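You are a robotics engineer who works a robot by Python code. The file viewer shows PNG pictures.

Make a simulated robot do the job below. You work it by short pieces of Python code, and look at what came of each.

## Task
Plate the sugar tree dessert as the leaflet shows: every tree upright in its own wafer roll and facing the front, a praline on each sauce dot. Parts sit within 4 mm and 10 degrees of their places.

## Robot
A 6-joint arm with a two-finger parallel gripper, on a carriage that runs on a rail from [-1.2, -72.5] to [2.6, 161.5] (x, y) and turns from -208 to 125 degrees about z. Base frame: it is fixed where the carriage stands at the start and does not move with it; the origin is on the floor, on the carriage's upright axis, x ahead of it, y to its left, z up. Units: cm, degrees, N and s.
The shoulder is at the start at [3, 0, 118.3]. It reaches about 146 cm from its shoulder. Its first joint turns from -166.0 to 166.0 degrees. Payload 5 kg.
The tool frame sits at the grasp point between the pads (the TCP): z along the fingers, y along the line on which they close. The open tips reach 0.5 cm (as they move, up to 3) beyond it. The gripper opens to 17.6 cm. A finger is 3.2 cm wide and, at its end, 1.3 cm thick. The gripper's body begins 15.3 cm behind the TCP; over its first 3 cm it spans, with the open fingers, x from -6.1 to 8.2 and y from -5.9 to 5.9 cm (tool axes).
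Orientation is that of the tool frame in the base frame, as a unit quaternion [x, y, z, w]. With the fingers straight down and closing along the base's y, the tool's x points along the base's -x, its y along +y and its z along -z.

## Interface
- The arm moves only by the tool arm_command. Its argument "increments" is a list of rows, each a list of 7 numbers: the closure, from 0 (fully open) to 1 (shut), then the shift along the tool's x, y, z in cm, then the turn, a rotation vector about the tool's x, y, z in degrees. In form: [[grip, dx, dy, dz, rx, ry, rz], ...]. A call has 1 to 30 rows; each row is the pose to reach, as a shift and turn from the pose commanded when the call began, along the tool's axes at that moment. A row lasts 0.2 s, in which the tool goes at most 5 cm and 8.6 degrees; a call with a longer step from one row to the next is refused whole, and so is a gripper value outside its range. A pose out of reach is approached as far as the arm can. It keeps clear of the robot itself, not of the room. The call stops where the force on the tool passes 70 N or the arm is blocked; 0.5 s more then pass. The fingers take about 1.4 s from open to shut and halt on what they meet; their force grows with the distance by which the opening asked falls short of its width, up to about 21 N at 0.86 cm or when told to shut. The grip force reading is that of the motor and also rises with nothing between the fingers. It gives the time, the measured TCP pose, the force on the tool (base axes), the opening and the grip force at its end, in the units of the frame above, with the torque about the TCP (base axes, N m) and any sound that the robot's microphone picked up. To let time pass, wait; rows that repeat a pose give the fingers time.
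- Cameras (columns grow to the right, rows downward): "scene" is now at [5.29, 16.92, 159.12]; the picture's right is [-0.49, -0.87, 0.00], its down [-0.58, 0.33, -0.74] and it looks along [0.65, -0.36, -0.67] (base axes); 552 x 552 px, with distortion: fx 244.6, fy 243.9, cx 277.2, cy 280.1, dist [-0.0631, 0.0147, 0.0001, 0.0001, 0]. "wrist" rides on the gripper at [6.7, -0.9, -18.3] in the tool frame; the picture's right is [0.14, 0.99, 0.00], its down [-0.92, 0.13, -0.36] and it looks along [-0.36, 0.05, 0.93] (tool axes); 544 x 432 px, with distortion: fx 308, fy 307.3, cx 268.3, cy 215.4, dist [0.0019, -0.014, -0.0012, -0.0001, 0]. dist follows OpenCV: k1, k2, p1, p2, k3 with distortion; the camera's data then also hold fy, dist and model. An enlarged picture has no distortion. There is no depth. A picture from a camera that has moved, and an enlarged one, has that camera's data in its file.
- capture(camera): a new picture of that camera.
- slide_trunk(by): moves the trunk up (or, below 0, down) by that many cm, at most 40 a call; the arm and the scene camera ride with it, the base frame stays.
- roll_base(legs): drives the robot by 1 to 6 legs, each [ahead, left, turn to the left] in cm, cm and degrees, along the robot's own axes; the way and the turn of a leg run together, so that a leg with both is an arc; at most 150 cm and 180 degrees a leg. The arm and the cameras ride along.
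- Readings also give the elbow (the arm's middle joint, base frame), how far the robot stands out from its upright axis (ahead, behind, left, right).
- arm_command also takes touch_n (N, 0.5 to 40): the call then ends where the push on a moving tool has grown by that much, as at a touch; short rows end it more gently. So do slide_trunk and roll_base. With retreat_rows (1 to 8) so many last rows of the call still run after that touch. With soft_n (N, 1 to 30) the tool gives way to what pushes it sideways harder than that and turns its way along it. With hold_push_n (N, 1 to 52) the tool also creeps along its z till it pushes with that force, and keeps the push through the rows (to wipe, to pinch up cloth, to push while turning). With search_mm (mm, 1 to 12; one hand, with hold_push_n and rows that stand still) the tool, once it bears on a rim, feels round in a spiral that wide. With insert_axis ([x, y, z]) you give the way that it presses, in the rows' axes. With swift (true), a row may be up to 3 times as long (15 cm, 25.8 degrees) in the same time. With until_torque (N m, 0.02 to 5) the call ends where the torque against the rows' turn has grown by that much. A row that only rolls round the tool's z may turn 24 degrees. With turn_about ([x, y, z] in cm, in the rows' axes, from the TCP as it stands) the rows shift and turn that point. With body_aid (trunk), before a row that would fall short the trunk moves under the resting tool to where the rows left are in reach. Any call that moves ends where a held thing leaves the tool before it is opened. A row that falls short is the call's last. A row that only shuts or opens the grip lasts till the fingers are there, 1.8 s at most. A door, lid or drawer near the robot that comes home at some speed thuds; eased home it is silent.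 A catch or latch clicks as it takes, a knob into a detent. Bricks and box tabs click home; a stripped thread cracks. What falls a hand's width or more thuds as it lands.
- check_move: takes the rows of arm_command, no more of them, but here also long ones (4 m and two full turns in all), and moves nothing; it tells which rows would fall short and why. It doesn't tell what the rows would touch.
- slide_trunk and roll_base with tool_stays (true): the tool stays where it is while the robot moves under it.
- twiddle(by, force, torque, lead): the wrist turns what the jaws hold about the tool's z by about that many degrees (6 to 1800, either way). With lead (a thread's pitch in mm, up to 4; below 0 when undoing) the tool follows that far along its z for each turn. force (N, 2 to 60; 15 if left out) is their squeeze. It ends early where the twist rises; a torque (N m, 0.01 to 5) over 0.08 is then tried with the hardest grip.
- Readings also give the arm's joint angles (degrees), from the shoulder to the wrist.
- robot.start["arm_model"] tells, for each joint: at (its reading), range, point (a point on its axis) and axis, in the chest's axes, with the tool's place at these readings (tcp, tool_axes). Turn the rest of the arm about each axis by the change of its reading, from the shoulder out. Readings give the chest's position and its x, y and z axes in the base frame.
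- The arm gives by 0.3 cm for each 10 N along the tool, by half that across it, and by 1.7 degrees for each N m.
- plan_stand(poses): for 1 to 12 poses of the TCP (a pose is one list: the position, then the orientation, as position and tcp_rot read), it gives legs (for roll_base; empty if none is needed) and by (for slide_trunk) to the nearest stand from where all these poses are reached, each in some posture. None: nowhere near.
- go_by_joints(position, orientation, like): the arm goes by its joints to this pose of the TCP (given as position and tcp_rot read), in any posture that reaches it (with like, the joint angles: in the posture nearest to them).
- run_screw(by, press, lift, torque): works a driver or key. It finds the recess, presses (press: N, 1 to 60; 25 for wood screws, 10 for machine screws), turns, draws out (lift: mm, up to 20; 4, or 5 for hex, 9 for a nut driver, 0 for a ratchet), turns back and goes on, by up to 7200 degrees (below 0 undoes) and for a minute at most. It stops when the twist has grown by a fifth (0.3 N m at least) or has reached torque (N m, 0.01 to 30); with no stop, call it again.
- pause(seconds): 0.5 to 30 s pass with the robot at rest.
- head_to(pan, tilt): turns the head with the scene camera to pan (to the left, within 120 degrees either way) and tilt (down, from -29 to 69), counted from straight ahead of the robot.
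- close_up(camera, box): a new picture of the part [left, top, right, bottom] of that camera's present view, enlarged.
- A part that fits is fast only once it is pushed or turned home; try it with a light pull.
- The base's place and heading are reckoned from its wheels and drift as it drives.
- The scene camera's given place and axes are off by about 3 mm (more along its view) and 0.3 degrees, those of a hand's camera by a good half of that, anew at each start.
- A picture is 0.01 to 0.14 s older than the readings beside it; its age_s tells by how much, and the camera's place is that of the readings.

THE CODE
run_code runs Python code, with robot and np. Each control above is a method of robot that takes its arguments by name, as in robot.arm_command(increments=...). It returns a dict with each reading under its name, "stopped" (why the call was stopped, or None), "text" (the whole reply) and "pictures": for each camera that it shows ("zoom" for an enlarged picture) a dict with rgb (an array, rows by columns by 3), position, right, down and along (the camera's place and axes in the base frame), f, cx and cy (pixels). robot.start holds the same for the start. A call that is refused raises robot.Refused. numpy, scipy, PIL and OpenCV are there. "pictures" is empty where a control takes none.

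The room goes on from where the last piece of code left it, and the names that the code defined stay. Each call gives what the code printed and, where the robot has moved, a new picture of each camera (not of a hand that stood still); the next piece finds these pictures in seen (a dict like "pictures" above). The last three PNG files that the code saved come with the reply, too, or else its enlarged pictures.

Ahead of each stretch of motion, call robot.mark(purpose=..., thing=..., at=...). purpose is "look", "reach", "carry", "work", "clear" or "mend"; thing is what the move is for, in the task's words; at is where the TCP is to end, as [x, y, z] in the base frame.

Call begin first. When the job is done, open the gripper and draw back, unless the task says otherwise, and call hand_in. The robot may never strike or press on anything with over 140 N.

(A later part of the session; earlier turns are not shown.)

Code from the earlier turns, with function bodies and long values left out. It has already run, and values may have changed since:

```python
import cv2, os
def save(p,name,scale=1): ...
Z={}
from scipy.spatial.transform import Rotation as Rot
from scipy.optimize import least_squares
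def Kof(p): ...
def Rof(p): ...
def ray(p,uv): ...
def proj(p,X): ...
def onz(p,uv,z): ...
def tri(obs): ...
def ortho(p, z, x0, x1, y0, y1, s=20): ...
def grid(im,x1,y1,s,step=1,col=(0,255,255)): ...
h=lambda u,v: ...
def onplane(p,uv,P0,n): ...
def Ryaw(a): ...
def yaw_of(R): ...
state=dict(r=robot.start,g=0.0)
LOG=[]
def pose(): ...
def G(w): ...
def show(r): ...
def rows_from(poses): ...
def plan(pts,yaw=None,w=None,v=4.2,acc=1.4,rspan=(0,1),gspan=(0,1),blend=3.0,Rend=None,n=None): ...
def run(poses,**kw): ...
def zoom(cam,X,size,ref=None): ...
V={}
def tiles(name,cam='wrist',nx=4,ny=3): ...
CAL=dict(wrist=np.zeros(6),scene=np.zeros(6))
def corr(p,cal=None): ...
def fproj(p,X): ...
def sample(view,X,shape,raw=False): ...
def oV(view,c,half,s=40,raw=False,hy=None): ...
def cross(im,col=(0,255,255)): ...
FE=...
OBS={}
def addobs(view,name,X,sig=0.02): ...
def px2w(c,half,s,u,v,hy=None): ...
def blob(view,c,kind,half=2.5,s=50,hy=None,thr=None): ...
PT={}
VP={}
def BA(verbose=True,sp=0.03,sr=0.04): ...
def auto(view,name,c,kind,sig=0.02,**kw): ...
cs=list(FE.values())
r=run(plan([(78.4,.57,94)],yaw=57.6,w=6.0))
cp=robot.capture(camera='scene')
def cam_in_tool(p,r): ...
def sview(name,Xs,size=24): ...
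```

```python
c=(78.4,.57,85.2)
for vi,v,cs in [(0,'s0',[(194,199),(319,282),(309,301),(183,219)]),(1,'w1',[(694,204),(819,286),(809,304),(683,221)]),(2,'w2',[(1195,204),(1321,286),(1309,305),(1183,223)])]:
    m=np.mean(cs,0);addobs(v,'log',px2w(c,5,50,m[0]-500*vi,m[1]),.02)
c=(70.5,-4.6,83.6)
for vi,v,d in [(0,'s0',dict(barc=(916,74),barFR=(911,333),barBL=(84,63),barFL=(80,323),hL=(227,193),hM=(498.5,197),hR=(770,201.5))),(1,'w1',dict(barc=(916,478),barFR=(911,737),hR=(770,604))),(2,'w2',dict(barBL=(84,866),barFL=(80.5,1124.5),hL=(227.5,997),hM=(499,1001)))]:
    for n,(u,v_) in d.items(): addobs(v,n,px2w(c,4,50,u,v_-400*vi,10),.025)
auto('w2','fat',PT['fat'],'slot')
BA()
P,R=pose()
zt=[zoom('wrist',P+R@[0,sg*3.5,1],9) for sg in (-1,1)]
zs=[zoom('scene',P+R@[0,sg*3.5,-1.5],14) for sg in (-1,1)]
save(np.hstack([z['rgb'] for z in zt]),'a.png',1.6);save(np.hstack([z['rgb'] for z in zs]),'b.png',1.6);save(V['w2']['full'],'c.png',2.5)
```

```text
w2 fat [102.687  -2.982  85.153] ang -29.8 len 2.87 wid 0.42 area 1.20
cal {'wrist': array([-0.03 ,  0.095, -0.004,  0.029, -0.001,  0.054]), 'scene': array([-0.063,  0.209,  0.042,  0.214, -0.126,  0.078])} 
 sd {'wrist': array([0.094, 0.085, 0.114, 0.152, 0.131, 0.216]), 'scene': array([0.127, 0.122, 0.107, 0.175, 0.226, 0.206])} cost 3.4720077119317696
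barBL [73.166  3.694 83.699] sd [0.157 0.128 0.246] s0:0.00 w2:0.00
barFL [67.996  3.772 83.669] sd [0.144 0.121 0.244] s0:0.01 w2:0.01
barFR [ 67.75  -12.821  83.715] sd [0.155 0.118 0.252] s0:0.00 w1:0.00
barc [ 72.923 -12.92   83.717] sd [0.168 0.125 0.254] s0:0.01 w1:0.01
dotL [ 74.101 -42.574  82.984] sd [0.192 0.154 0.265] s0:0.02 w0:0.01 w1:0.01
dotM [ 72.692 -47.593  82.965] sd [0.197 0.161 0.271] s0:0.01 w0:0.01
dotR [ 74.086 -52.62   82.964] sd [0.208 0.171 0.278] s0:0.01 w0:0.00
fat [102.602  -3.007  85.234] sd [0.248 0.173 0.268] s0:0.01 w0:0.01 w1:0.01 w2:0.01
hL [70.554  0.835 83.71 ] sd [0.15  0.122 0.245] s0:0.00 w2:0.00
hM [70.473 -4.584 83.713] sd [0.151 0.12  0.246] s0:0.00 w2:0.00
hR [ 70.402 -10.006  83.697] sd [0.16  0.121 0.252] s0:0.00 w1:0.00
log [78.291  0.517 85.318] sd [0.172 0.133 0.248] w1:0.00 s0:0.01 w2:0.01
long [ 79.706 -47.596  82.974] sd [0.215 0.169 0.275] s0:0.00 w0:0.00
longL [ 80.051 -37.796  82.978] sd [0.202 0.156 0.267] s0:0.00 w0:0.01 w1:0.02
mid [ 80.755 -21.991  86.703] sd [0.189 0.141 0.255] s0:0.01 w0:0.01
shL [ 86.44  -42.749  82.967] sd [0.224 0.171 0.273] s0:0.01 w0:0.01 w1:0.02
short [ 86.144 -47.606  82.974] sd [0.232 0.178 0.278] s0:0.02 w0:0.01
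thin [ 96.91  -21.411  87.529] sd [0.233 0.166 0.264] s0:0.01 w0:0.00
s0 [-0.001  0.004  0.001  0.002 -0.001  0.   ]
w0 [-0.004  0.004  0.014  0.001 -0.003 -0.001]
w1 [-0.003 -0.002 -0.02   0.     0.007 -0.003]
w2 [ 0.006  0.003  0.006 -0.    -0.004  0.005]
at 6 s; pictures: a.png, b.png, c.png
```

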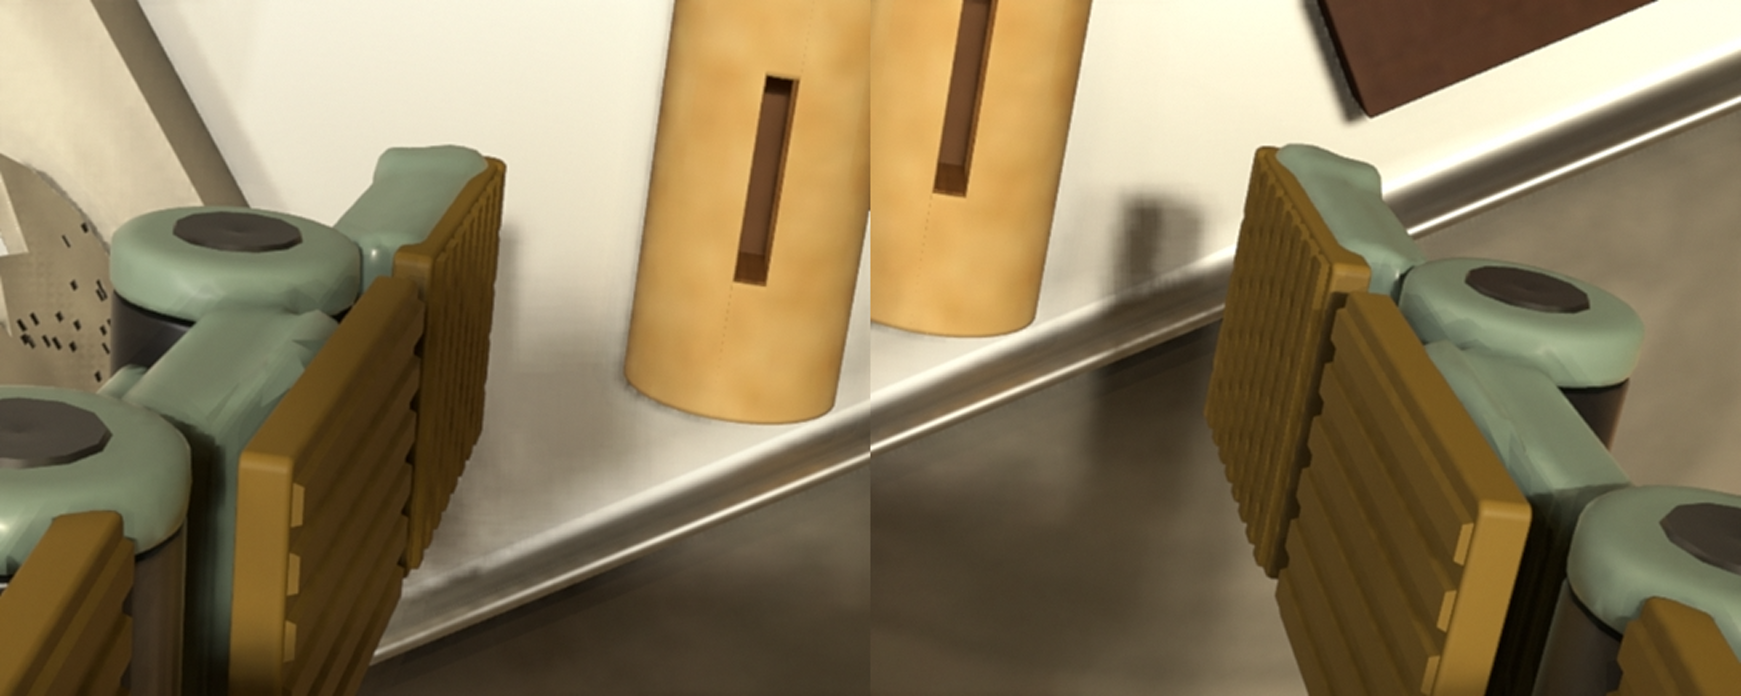

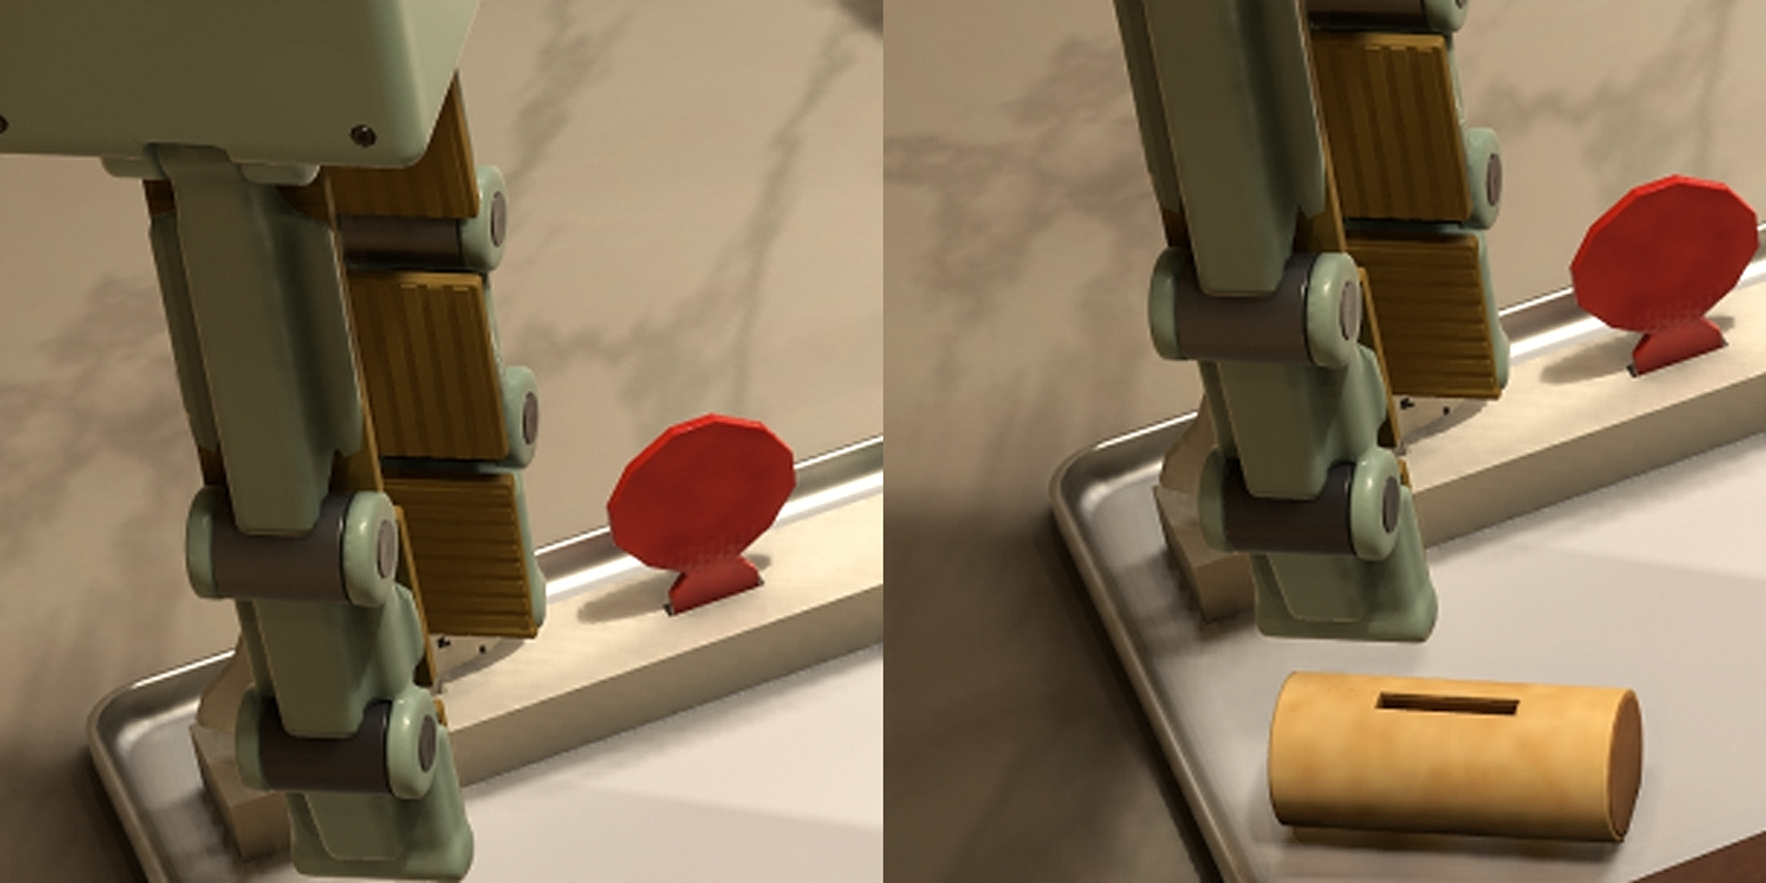

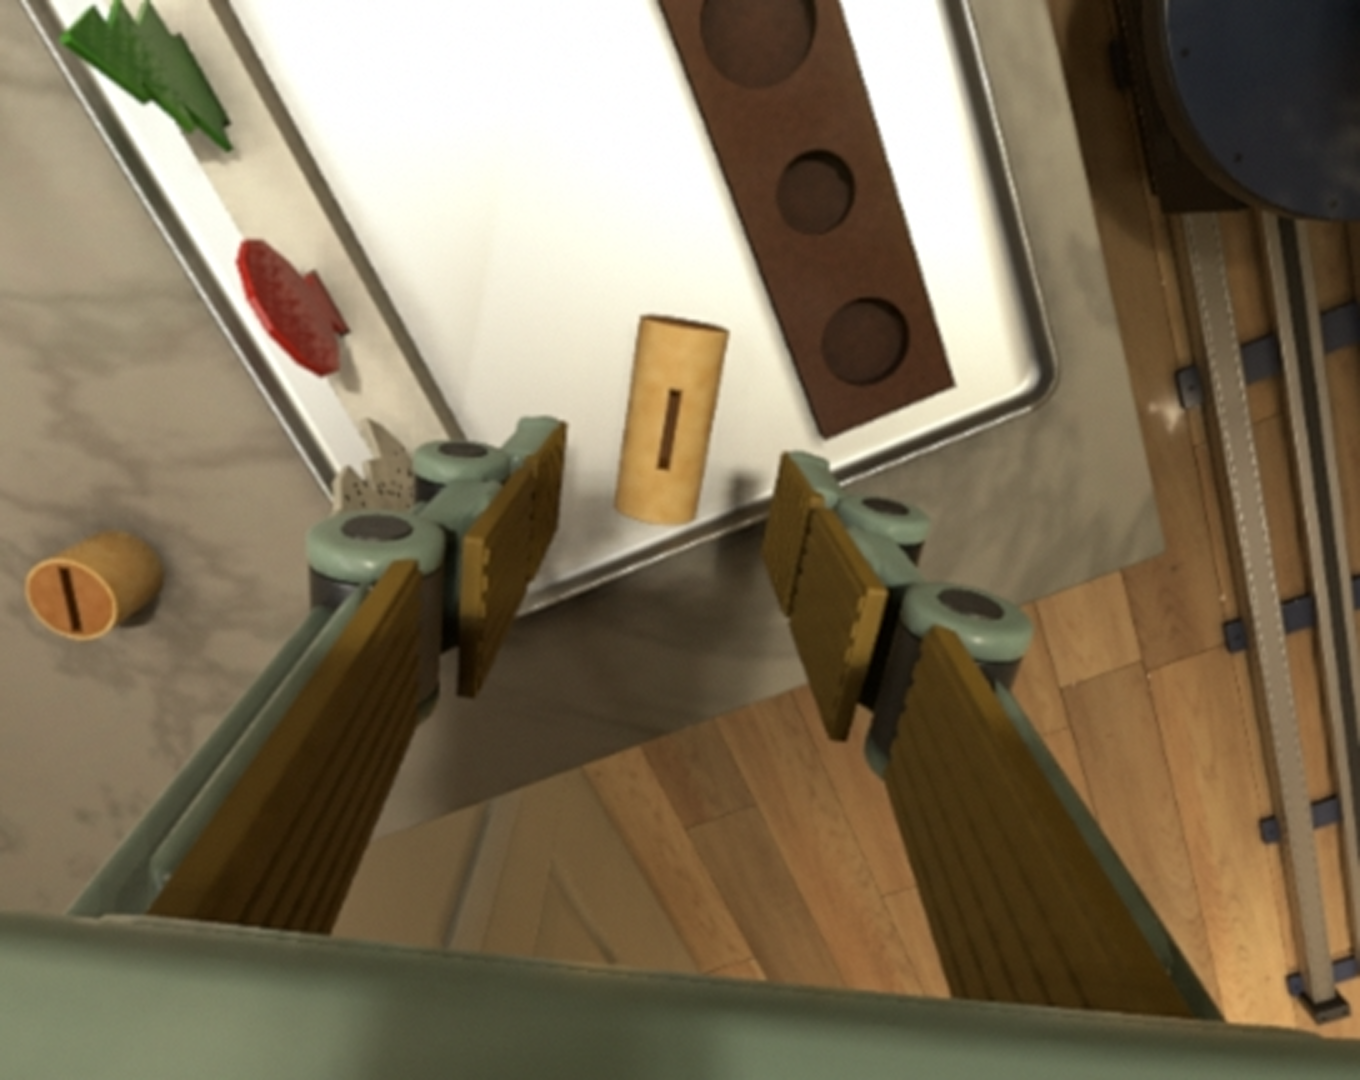

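```python
MT=[]
def add_mount(p,r):
    a_,b_=cam_in_tool(p,r)
    if not any(np.allclose(a_,m[0]) for m in MT): MT.append((a_,b_))
for v in ('w0','w1','w2'): add_mount(V[v]['full'],V[v]['full']['r'])
def mount():
    t=np.mean([m[0] for m in MT],0);t=np.clip(t,[6.65,-.95,-18.35],[6.75,-.85,-18.25])
    return t,Rot.from_rotvec([m[1] for m in MT],degrees=True).mean().as_matrix()
def toolpose(p):
    t,Rm=mount();R=Rof(p)@Rm.T;return np.array(p['position'])-R@t,R
for v in ('w0','w1','w2'):
    P,R=toolpose(V[v]['full']);print(P,yaw_of(R),R[:,2],V[v]['full']['r']['position'])
k=lambda u,v,s=1.6:((u+.5)/s-.5,(v+.5)/s-.5)
cz=[corr(z) for z in zt];cs_=[corr(z) for z in zs]
for n,o in dict(tipcam=[(cz[0],k(505,163)),(cs_[0],k(535,637))],topcam=[(cz[0],k(433,256)),(cs_[0],k(513,477))],
   kn1=[(cz[0],k(238,231)),(cs_[0],k(531,418))],kn1p=[(cz[1],k(1527-870,289)),(cs_[0],k(428,746))],
   kn2=[(corr(V['w2']['full']),k(378,527,2.5)),(cs_[0],k(499,215))],kn2p=[(corr(V['w2']['full']),k(971,604,2.5)),(cs_[0],k(387,547))]).items():
    X,res=tri(o);print(n,(X-P)@R,res)
def tplane(p,uv,ax,val,PR=None):
    P_,R_=PR or (P,R);return (onplane(p,uv,P_+R_[:,ax]*val,R_[:,ax])-P_)@R_
print('tips on x=1.55',tplane(cz[0],[k(505,163),k(378,158)],0,1.55),tplane(cz[1],[k(1257-870,151),k(1381-870,178)],0,1.55))
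print('kn1 edges',tplane(cz[0],[k(111,252),k(360,270)],0,1.6),tplane(cz[1],[k(1401-870,295),k(1643-870,330)],0,1.6))
print('kn2 edges',tplane(corr(V['w2']['full']),[k(308,545,2.5),k(444,550,2.5),k(903,600,2.5),k(1032,628,2.5)],0,1.6))
```

```text
[ 55.398 -52.176 114.059] -0.03548072790982081 [-0.001 -0.002 -1.   ] [55.39, -52.1, 114.07]
[ 70.039 -18.853 106.02 ] 36.12978386563454 [-0.    -0.004 -1.   ] [69.97, -18.85, 106.0]
[78.399  0.755 94.241] 57.54160248530525 [ 0.002  0.003 -1.   ] [78.38, 0.84, 94.25]
tipcam [ 1.515 -3.057  2.878] [0.008 0.008]
topcam [ 1.62  -3.181 -1.372] [0.006 0.006]
kn1 [ 1.656 -4.863 -1.523] [0.002 0.002]
kn1p [ 1.672  4.82  -1.504] [0.009 0.009]
kn2 [ 1.689 -4.982 -6.614] [0.018 0.018]
kn2p [ 1.697  4.917 -6.597] [0.005 0.005]
tips on x=1.55 [[ 1.55  -3.038  2.7  ]
 [ 1.55  -4.308  2.156]] [[1.55  2.977 2.628]
 [1.55  4.255 2.197]]
kn1 edges [[ 1.6   -5.688 -2.416]
 [ 1.6   -3.707 -1.989]] [[ 1.6    3.594 -1.982]
 [ 1.6    5.719 -2.051]]
kn2 edges [[ 1.6   -5.758 -7.403]
 [ 1.6   -3.827 -6.94 ]
 [ 1.6    3.767 -6.583]
 [ 1.6    5.809 -7.056]]
at 6 s; pictures: none, as the robot has not moved
```

```python
# commanded pose by dead reckoning
def compose(PR,row):
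    P,R=PR;return P+R@np.array(row[1:4]),R@Rot.from_rotvec(row[4:7],degrees=True).as_matrix()
CMD=toolpose(V['w0']['full'])
prev=robot.start
for (tp,rr),v in zip(LOG,('w1','w2')):
    Pm=np.array(prev['position']);Rm=Rot.from_quat(prev['tcp_rot']).as_matrix()
    row=[0,*(Rm.T@(tp[0]-Pm)),*Rot.from_matrix(Rm.T@tp[1]).as_rotvec(degrees=True)]
    CMD=compose(CMD,row);Pa,Ra=toolpose(V[v]['full']);print('cmd',CMD[0],'err',Pa-CMD[0],Rot.from_matrix(Ra@CMD[1].T).as_rotvec(degrees=True));prev=rr
state['cmd']=CMD;state['PR']=toolpose(V['w2']['full'])
def pose(): return state['PR'][0].copy(),state['PR'][1].copy()
def sense():
    p=robot.capture(camera='wrist')['pictures']['wrist'];p['cam']='wrist';p['r']=state['r'];add_mount(p,state['r']);state['PR']=toolpose(p);state['p']=p;return p
def run(poses,**kw):
    rows=rows_from(poses);assert len(rows)<=30,len(rows)
    r=robot.arm_command(increments=rows,**kw);state['r']=r;state['g']=poses[-1][2];LOG.append((poses[-1],r));sense()
    state['cmd']=compose(state['cmd'],rows[-1]);P,R=pose()
    print(len(rows),'rows | at',P,'yaw %.2f'%yaw_of(R),'z',R[:,2],'| miss',P-poses[-1][0],'| vs cmd',P-state['cmd'][0],Rot.from_matrix(R@state['cmd'][1].T).as_rotvec(degrees=True))
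    print('   t',r['t'],'F',r['contact_force'],'T',r['ft_torque'],'w',r['width'],'ff',r['finger_force'],'stop',r['stopped'])
    extra=[l for l in r['text'].split('\n') if not any(l.startswith(k) for k in ('t:','position','tcp_rot','contact_force','ft_torque','width','finger_force','joint','elbow','trunk travel','robot x','stands out','chest','head pan','at '))]
    if extra: print('   ',extra)
    if r['stopped']: state['cmd']=pose()
    return r
def grip(w,n=1):
    P,R=pose();return run([(P,R,G(w))]*n)
save(cross(oV('w2',(78.29,.52,83.72),5,80)),'a.png')
r=run(plan([(78.29,.52,85.8)],yaw=57.4,w=4.6,v=3,acc=1.0))
tiles('w3');sview('s3',[(78.3,.5,85)])
save(zoom('wrist',(78.3,.5,85),14),'b.png',2);save(V['s3']['tiles'][0],'c.png',1.5)
```

```text
cmd [ 69.966 -19.053 106.006] err [0.073 0.2   0.014] [-0.245  0.047  0.051]
cmd [78.405  0.388 94.047] err [-0.007  0.367  0.194] [ 0.027 -0.106 -0.029]
6 rows | at [78.353  0.259 85.658] yaw 57.48 z [-0.001 -0.002 -1.   ] | miss [ 0.063 -0.261 -0.142] | vs cmd [0.072 0.11  0.052] [-0.113 -0.075  0.05 ]
   t 7.6 F [0.8, -0.2, 0.5] T [0.02, 0.04, 0.01] w 4.61 ff 0.0 stop None
at 8 s; pictures: scene, wrist, a.png, b.png, c.png
```

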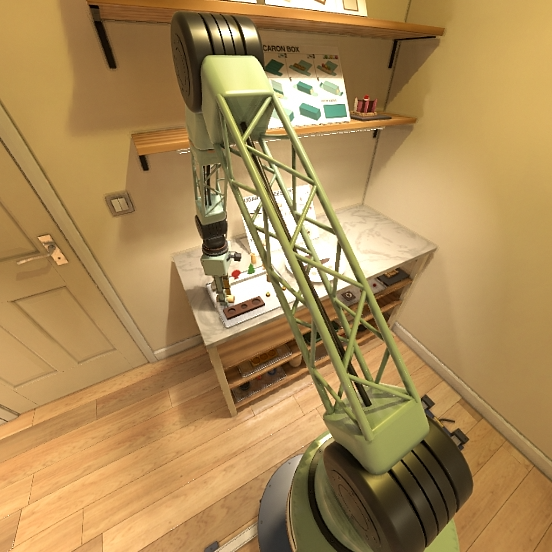

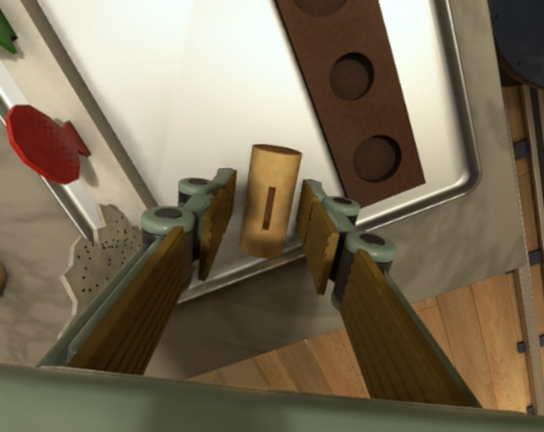

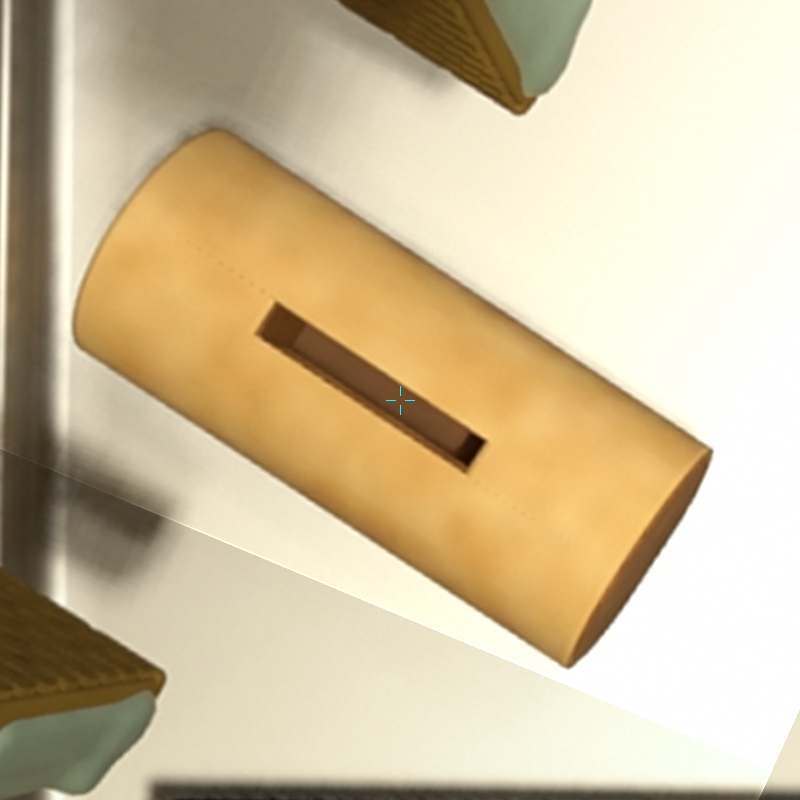

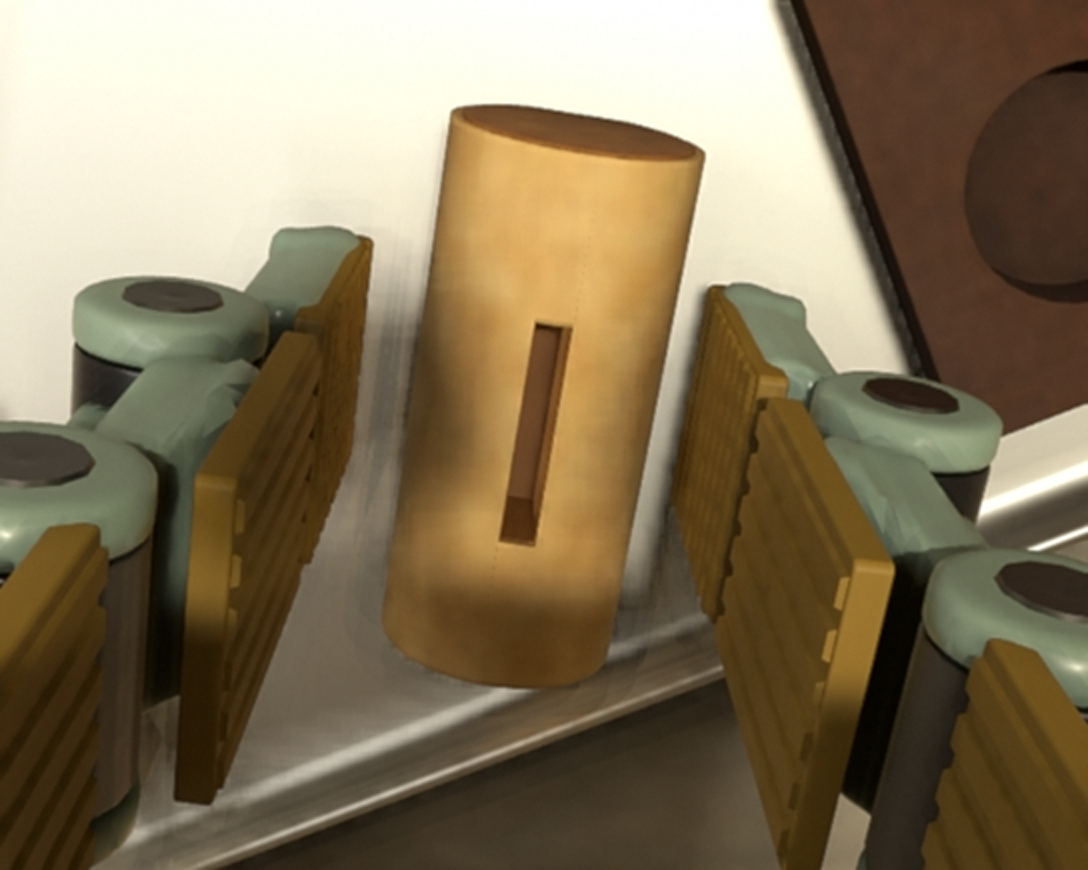

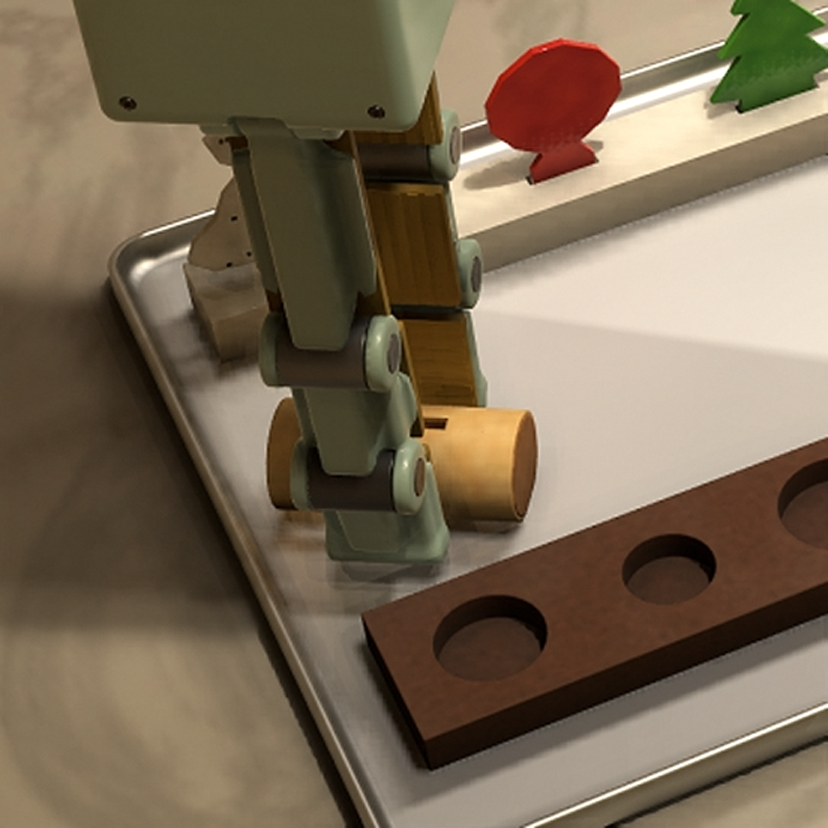

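```python
T=np.array([78.27,.50,85.75]);Rt=Ryaw(57.45)
r=run([(T,Rt,G(3.9)),(T,Rt,G(2.65))])
tiles('w4')
save(zoom('wrist',(78.3,.5,85),14),'b.png',2)
P,R=pose()
b_=blob('w4',PT['log'],'slot',thr=150);print(b_);print((b_['X']-P)@R)
save(cross(oV('w4',PT['log'],5,80)),'a.png')
```

```text
2 rows | at [78.226  0.563 85.898] yaw 57.60 z [ 0.001 -0.002 -1.   ] | miss [-0.044  0.063  0.148] | vs cmd [0.028 0.173 0.2  ] [-0.218 -0.158  0.197]
   t 8.5 F [-0.3, 0.1, -0.6] T [0.0, 0.01, 0.01] w 3.29 ff 11.9 stop None
{'X': array([78.234,  0.502, 85.318]), 'ang': np.float64(-32.09208527755748), 'len': 3.02827392578125, 'wid': 0.4827832738489222, 'area': 1.462}
[ 0.047 -0.039  0.58 ]
at 9 s; pictures: scene, wrist, b.png, a.png
```

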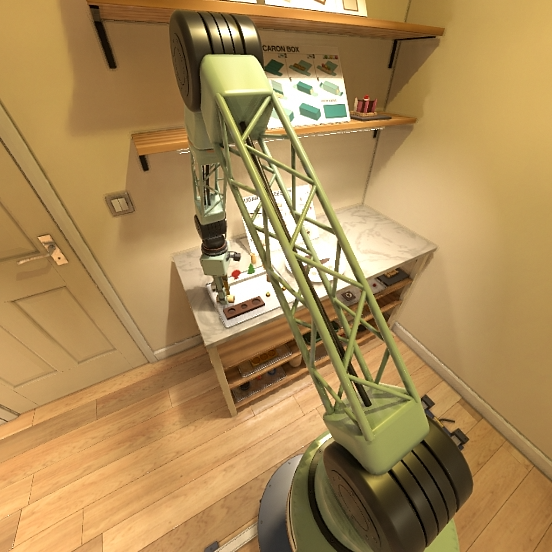

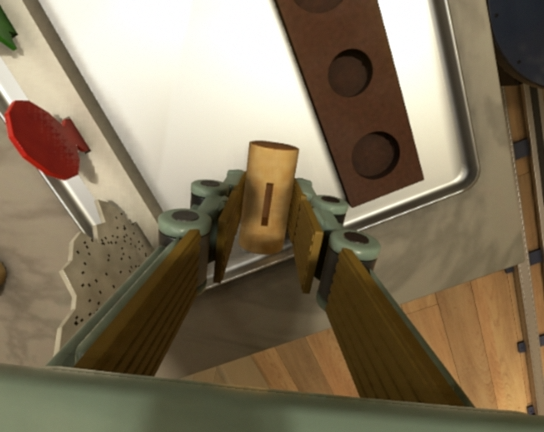

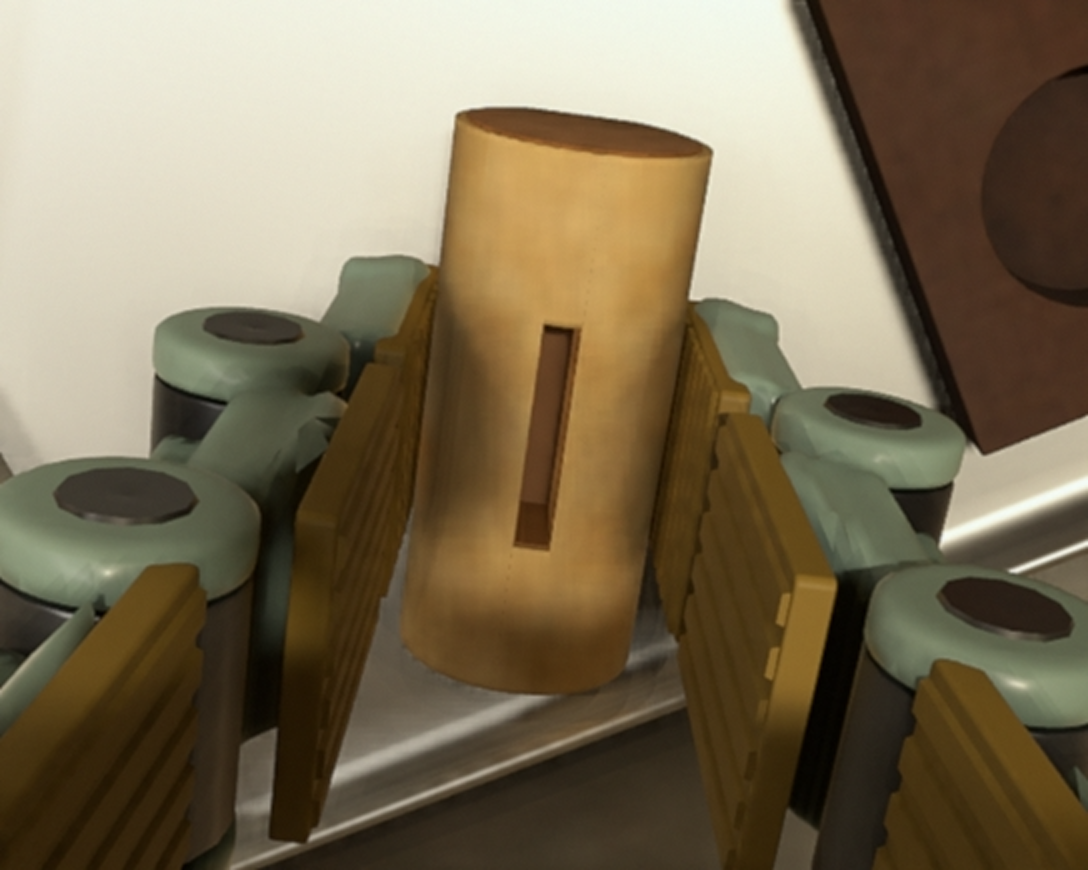

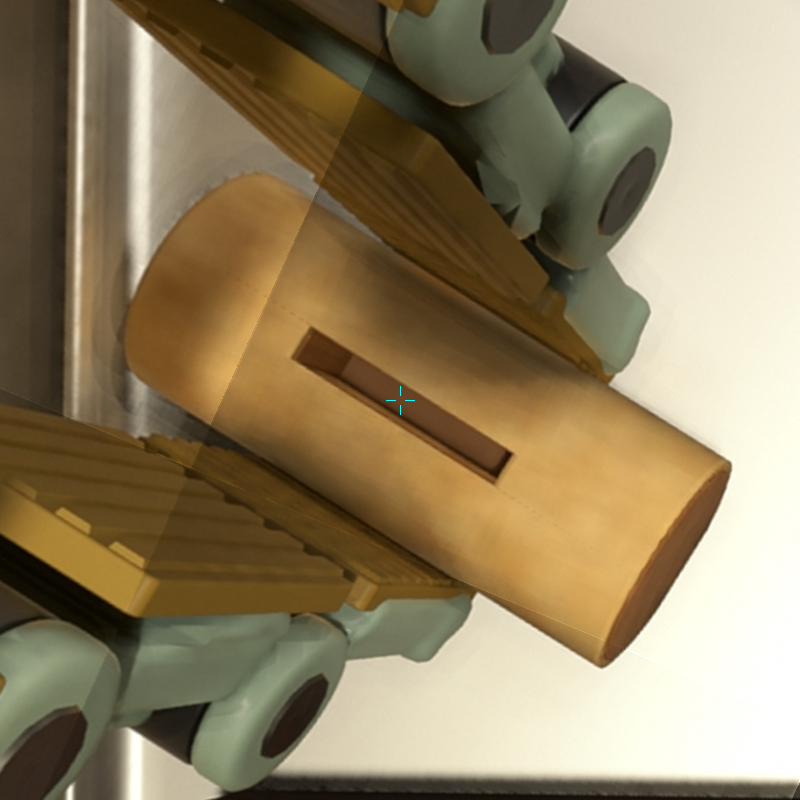

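```python
l4=Z['l4'];zw=Z['w3']
# leaflet plane from the panel's corners
A_=[(np.array([1556-828,449])/1.5),np.array([1195-828,556])/1.5]
save(cv2.resize(l4['rgb'][170:340,275:425],None,fx=6,fy=6,interpolation=cv2.INTER_CUBIC),'a.png')
save(cv2.resize(zw['rgb'][110:250,95:270],None,fx=7,fy=7,interpolation=cv2.INTER_CUBIC),'b.png')
```

```text
at 9 s; pictures: a.png, b.png
```

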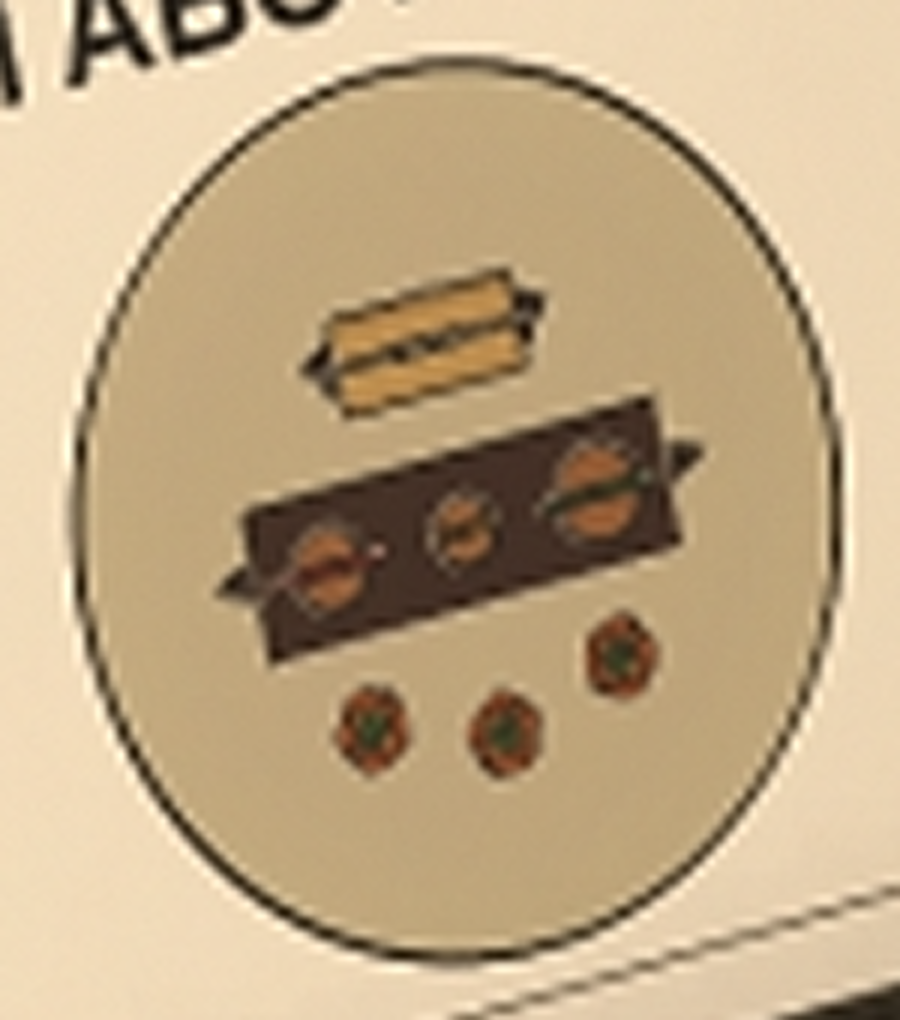

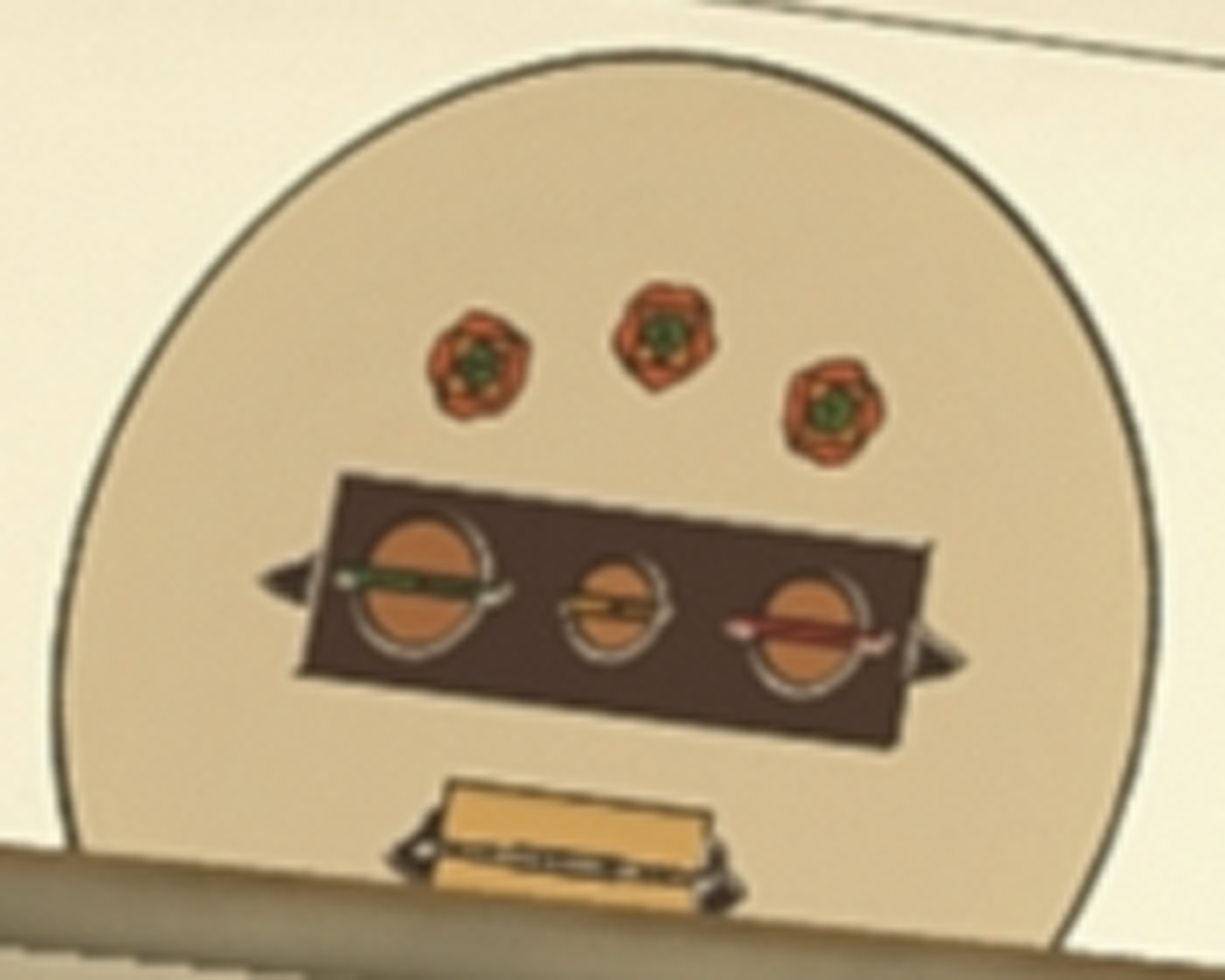

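```python
ERR=[np.array(e) for e in [(0.073,0.2,0.014),(-0.007,0.367,0.194),(0.072,0.11,0.052),(0.028,0.173,0.2)]]
def rows_from(poses,alpha=0.4):
    Pc,Rc=state['cmd'];P,R=pose();e=P-Pc;bias=alpha*e+(1-alpha)*np.mean(ERR[-8:],0);rows=[];n=len(poses)
    for i,(p,Rr,g) in enumerate(poses):
        f=min(1,(i+1)/min(n,3));b_=e+(bias-e)*f
        rows.append([float(g),*map(float,Rc.T@(np.array(p)-b_-Pc)),*map(float,Rot.from_matrix(Rc.T@Rr).as_rotvec(degrees=True))])
    return rows
def run(poses,alpha=0.4,**kw):
    rows=rows_from(poses,alpha);assert len(rows)<=30,len(rows)
    r=robot.arm_command(increments=rows,**kw);state['r']=r;state['g']=poses[-1][2];LOG.append((poses[-1],r));sense()
    state['cmd']=compose(state['cmd'],rows[-1]);P,R=pose()
    print(len(rows),'rows | at',P,'yaw %.2f'%yaw_of(R),'z',R[:,2],'| miss',P-poses[-1][0],'| vs cmd',P-state['cmd'][0],Rot.from_matrix(R@state['cmd'][1].T).as_rotvec(degrees=True))
    print('   t',r['t'],'F',r['contact_force'],'T',r['ft_torque'],'w',r['width'],'ff',r['finger_force'],'stop',r['stopped'])
    extra=[l for l in r['text'].split('\n') if not any(l.startswith(k) for k in ('t:','position','tcp_rot','contact_force','ft_torque','width','finger_force','joint','elbow','trunk travel','robot x','stands out','chest','head pan','at '))]
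    if extra: print('   ',extra)
    if r['stopped']: state['cmd']=(P-np.mean(ERR[-8:],0),R)
    else: ERR.append(P-state['cmd'][0])
    return r
def grip(w,n=1):
    rows=[[G(w),0,0,0,0,0,0]]*n
    r=robot.arm_command(increments=rows);state['r']=r;state['g']=G(w);sense();P,R=pose()
    print('grip | at',P,'yaw %.2f'%yaw_of(R),'| vs cmd',P-state['cmd'][0],'t',r['t'],'F',r['contact_force'],'w',r['width'],'ff',r['finger_force'],'stop',r['stopped']);return r
LOGH=np.array([0.047,-0.039,0.58])
robot.mark(purpose='carry',thing='wafer log',at=[86.14,-47.6,86.5])
r=run(plan([(78.25,.5,94),(80,-30,94.5),(86.1,-47.56,91)],yaw=89.8,rspan=(.12,.9),blend=5))
tiles('w5');sview('s5',[(86,-47.6,86)])
save(V['w5']['full'],'b.png',2);save(V['s5']['tiles'][0],'c.png',1.5)
```

```text
17 rows | at [ 86.063 -47.594  91.055] yaw 89.70 z [ 0.005 -0.001 -1.   ] | miss [-0.037 -0.034  0.055] | vs cmd [-0.001  0.163  0.204] [-0.044 -0.273 -0.101]
   t 12.4 F [0.1, 0.0, -1.2] T [-0.02, -0.03, 0.01] w 3.29 ff 12.1 stop None
at 12 s; pictures: scene, wrist, b.png, c.png
```

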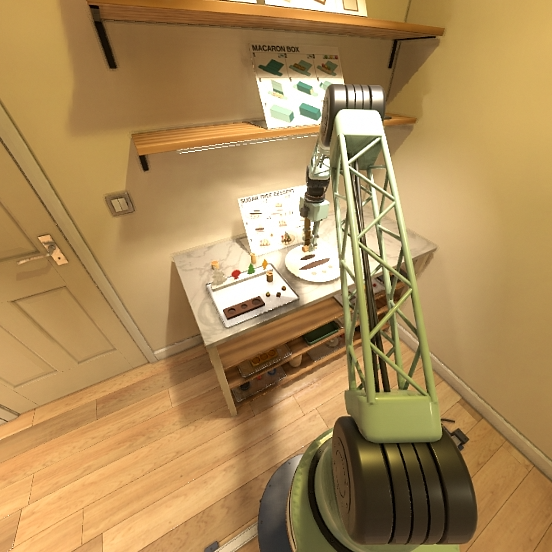

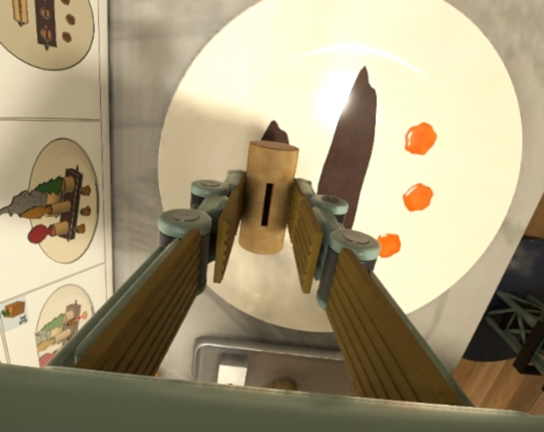

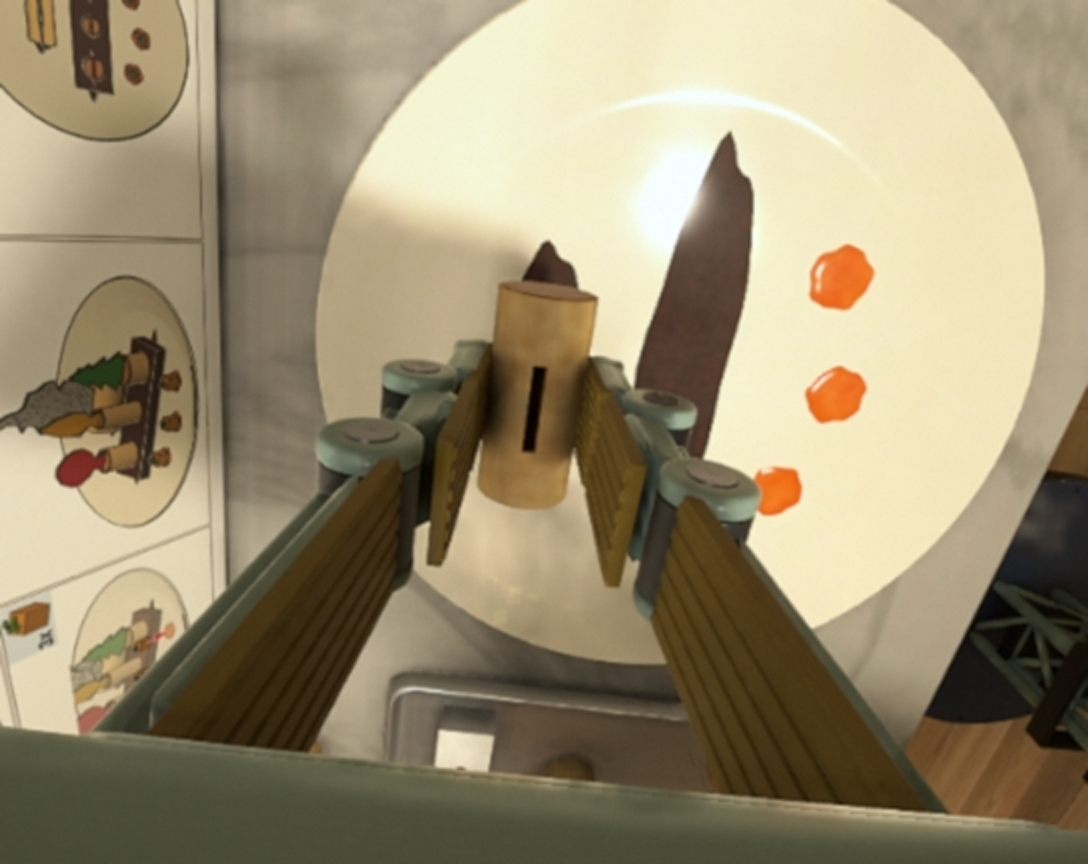

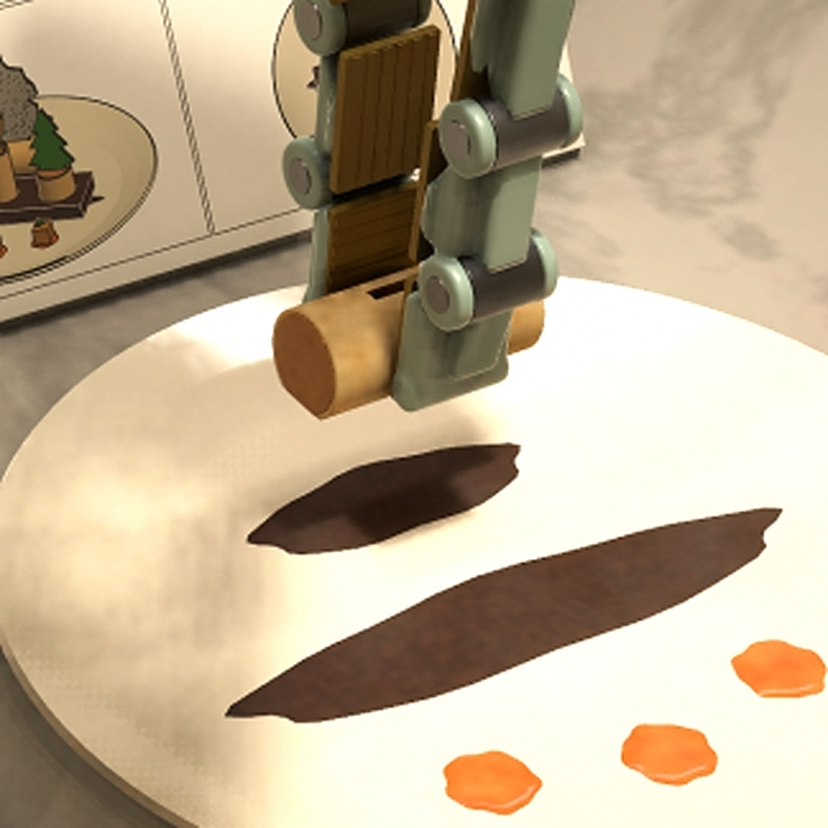

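```python
for n in ('dotM','dotR'): auto('w5',n,PT[n],'dot')
auto('w4','x',PT['log'],'slot',thr=150); OBS.pop(('w4','x'))
c=(78.4,.57,85.32)
b_=blob('w3',PT['log'],'slot',thr=160);print(b_);addobs('w3','log',b_['X'],.03)
P,R=pose();b_=blob('w5',P+R@LOGH,'slot');print('in hand',(b_['X']-P)@R,b_['ang'],yaw_of(R))
cs=[(80.05,-57.4,82.97),(86.44,-52.45,82.97)]
save(np.vstack([np.hstack([cross(oV(v,c,1.5,100)) for c in cs]+[cross(oV(v2,c,2,75)) for c in (PT['hL'],PT['hM'],PT['barBL'],PT['barFL'])]) for v,v2 in (('s0','s0'),('w0','w2'),('w5','w3'))]),'a.png')
# leaflet as seen from here
lp=[robot.close_up(camera='wrist',box=b_)['pictures']['zoom'] for b_ in ([0,0,100,80],[0,280,60,340],[20,160,110,240])]
save(np.hstack([np.rot90(z['rgb'],-1) for z in lp]),'b.png',1.3)
```

```text
w5 dotM [ 72.476 -47.568  82.965] ang -39.9 len 2.62 wid 2.05 area 5.37
w5 dotR [ 73.873 -52.588  82.964] ang -12.8 len 2.64 wid 2.04 area 5.38
w4 x [78.234  0.502 85.318] ang -32.1 len 3.03 wid 0.48 area 1.46
{'X': array([78.336,  0.4  , 85.318]), 'ang': np.float64(-33.53388842100148), 'len': 3.0170635986328125, 'wid': 0.4772852652667111, 'area': 1.44}
in hand [ 0.087 -0.048  0.58 ] -0.007214278842082989 89.69872970390517
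at 12 s; pictures: a.png, b.png
```

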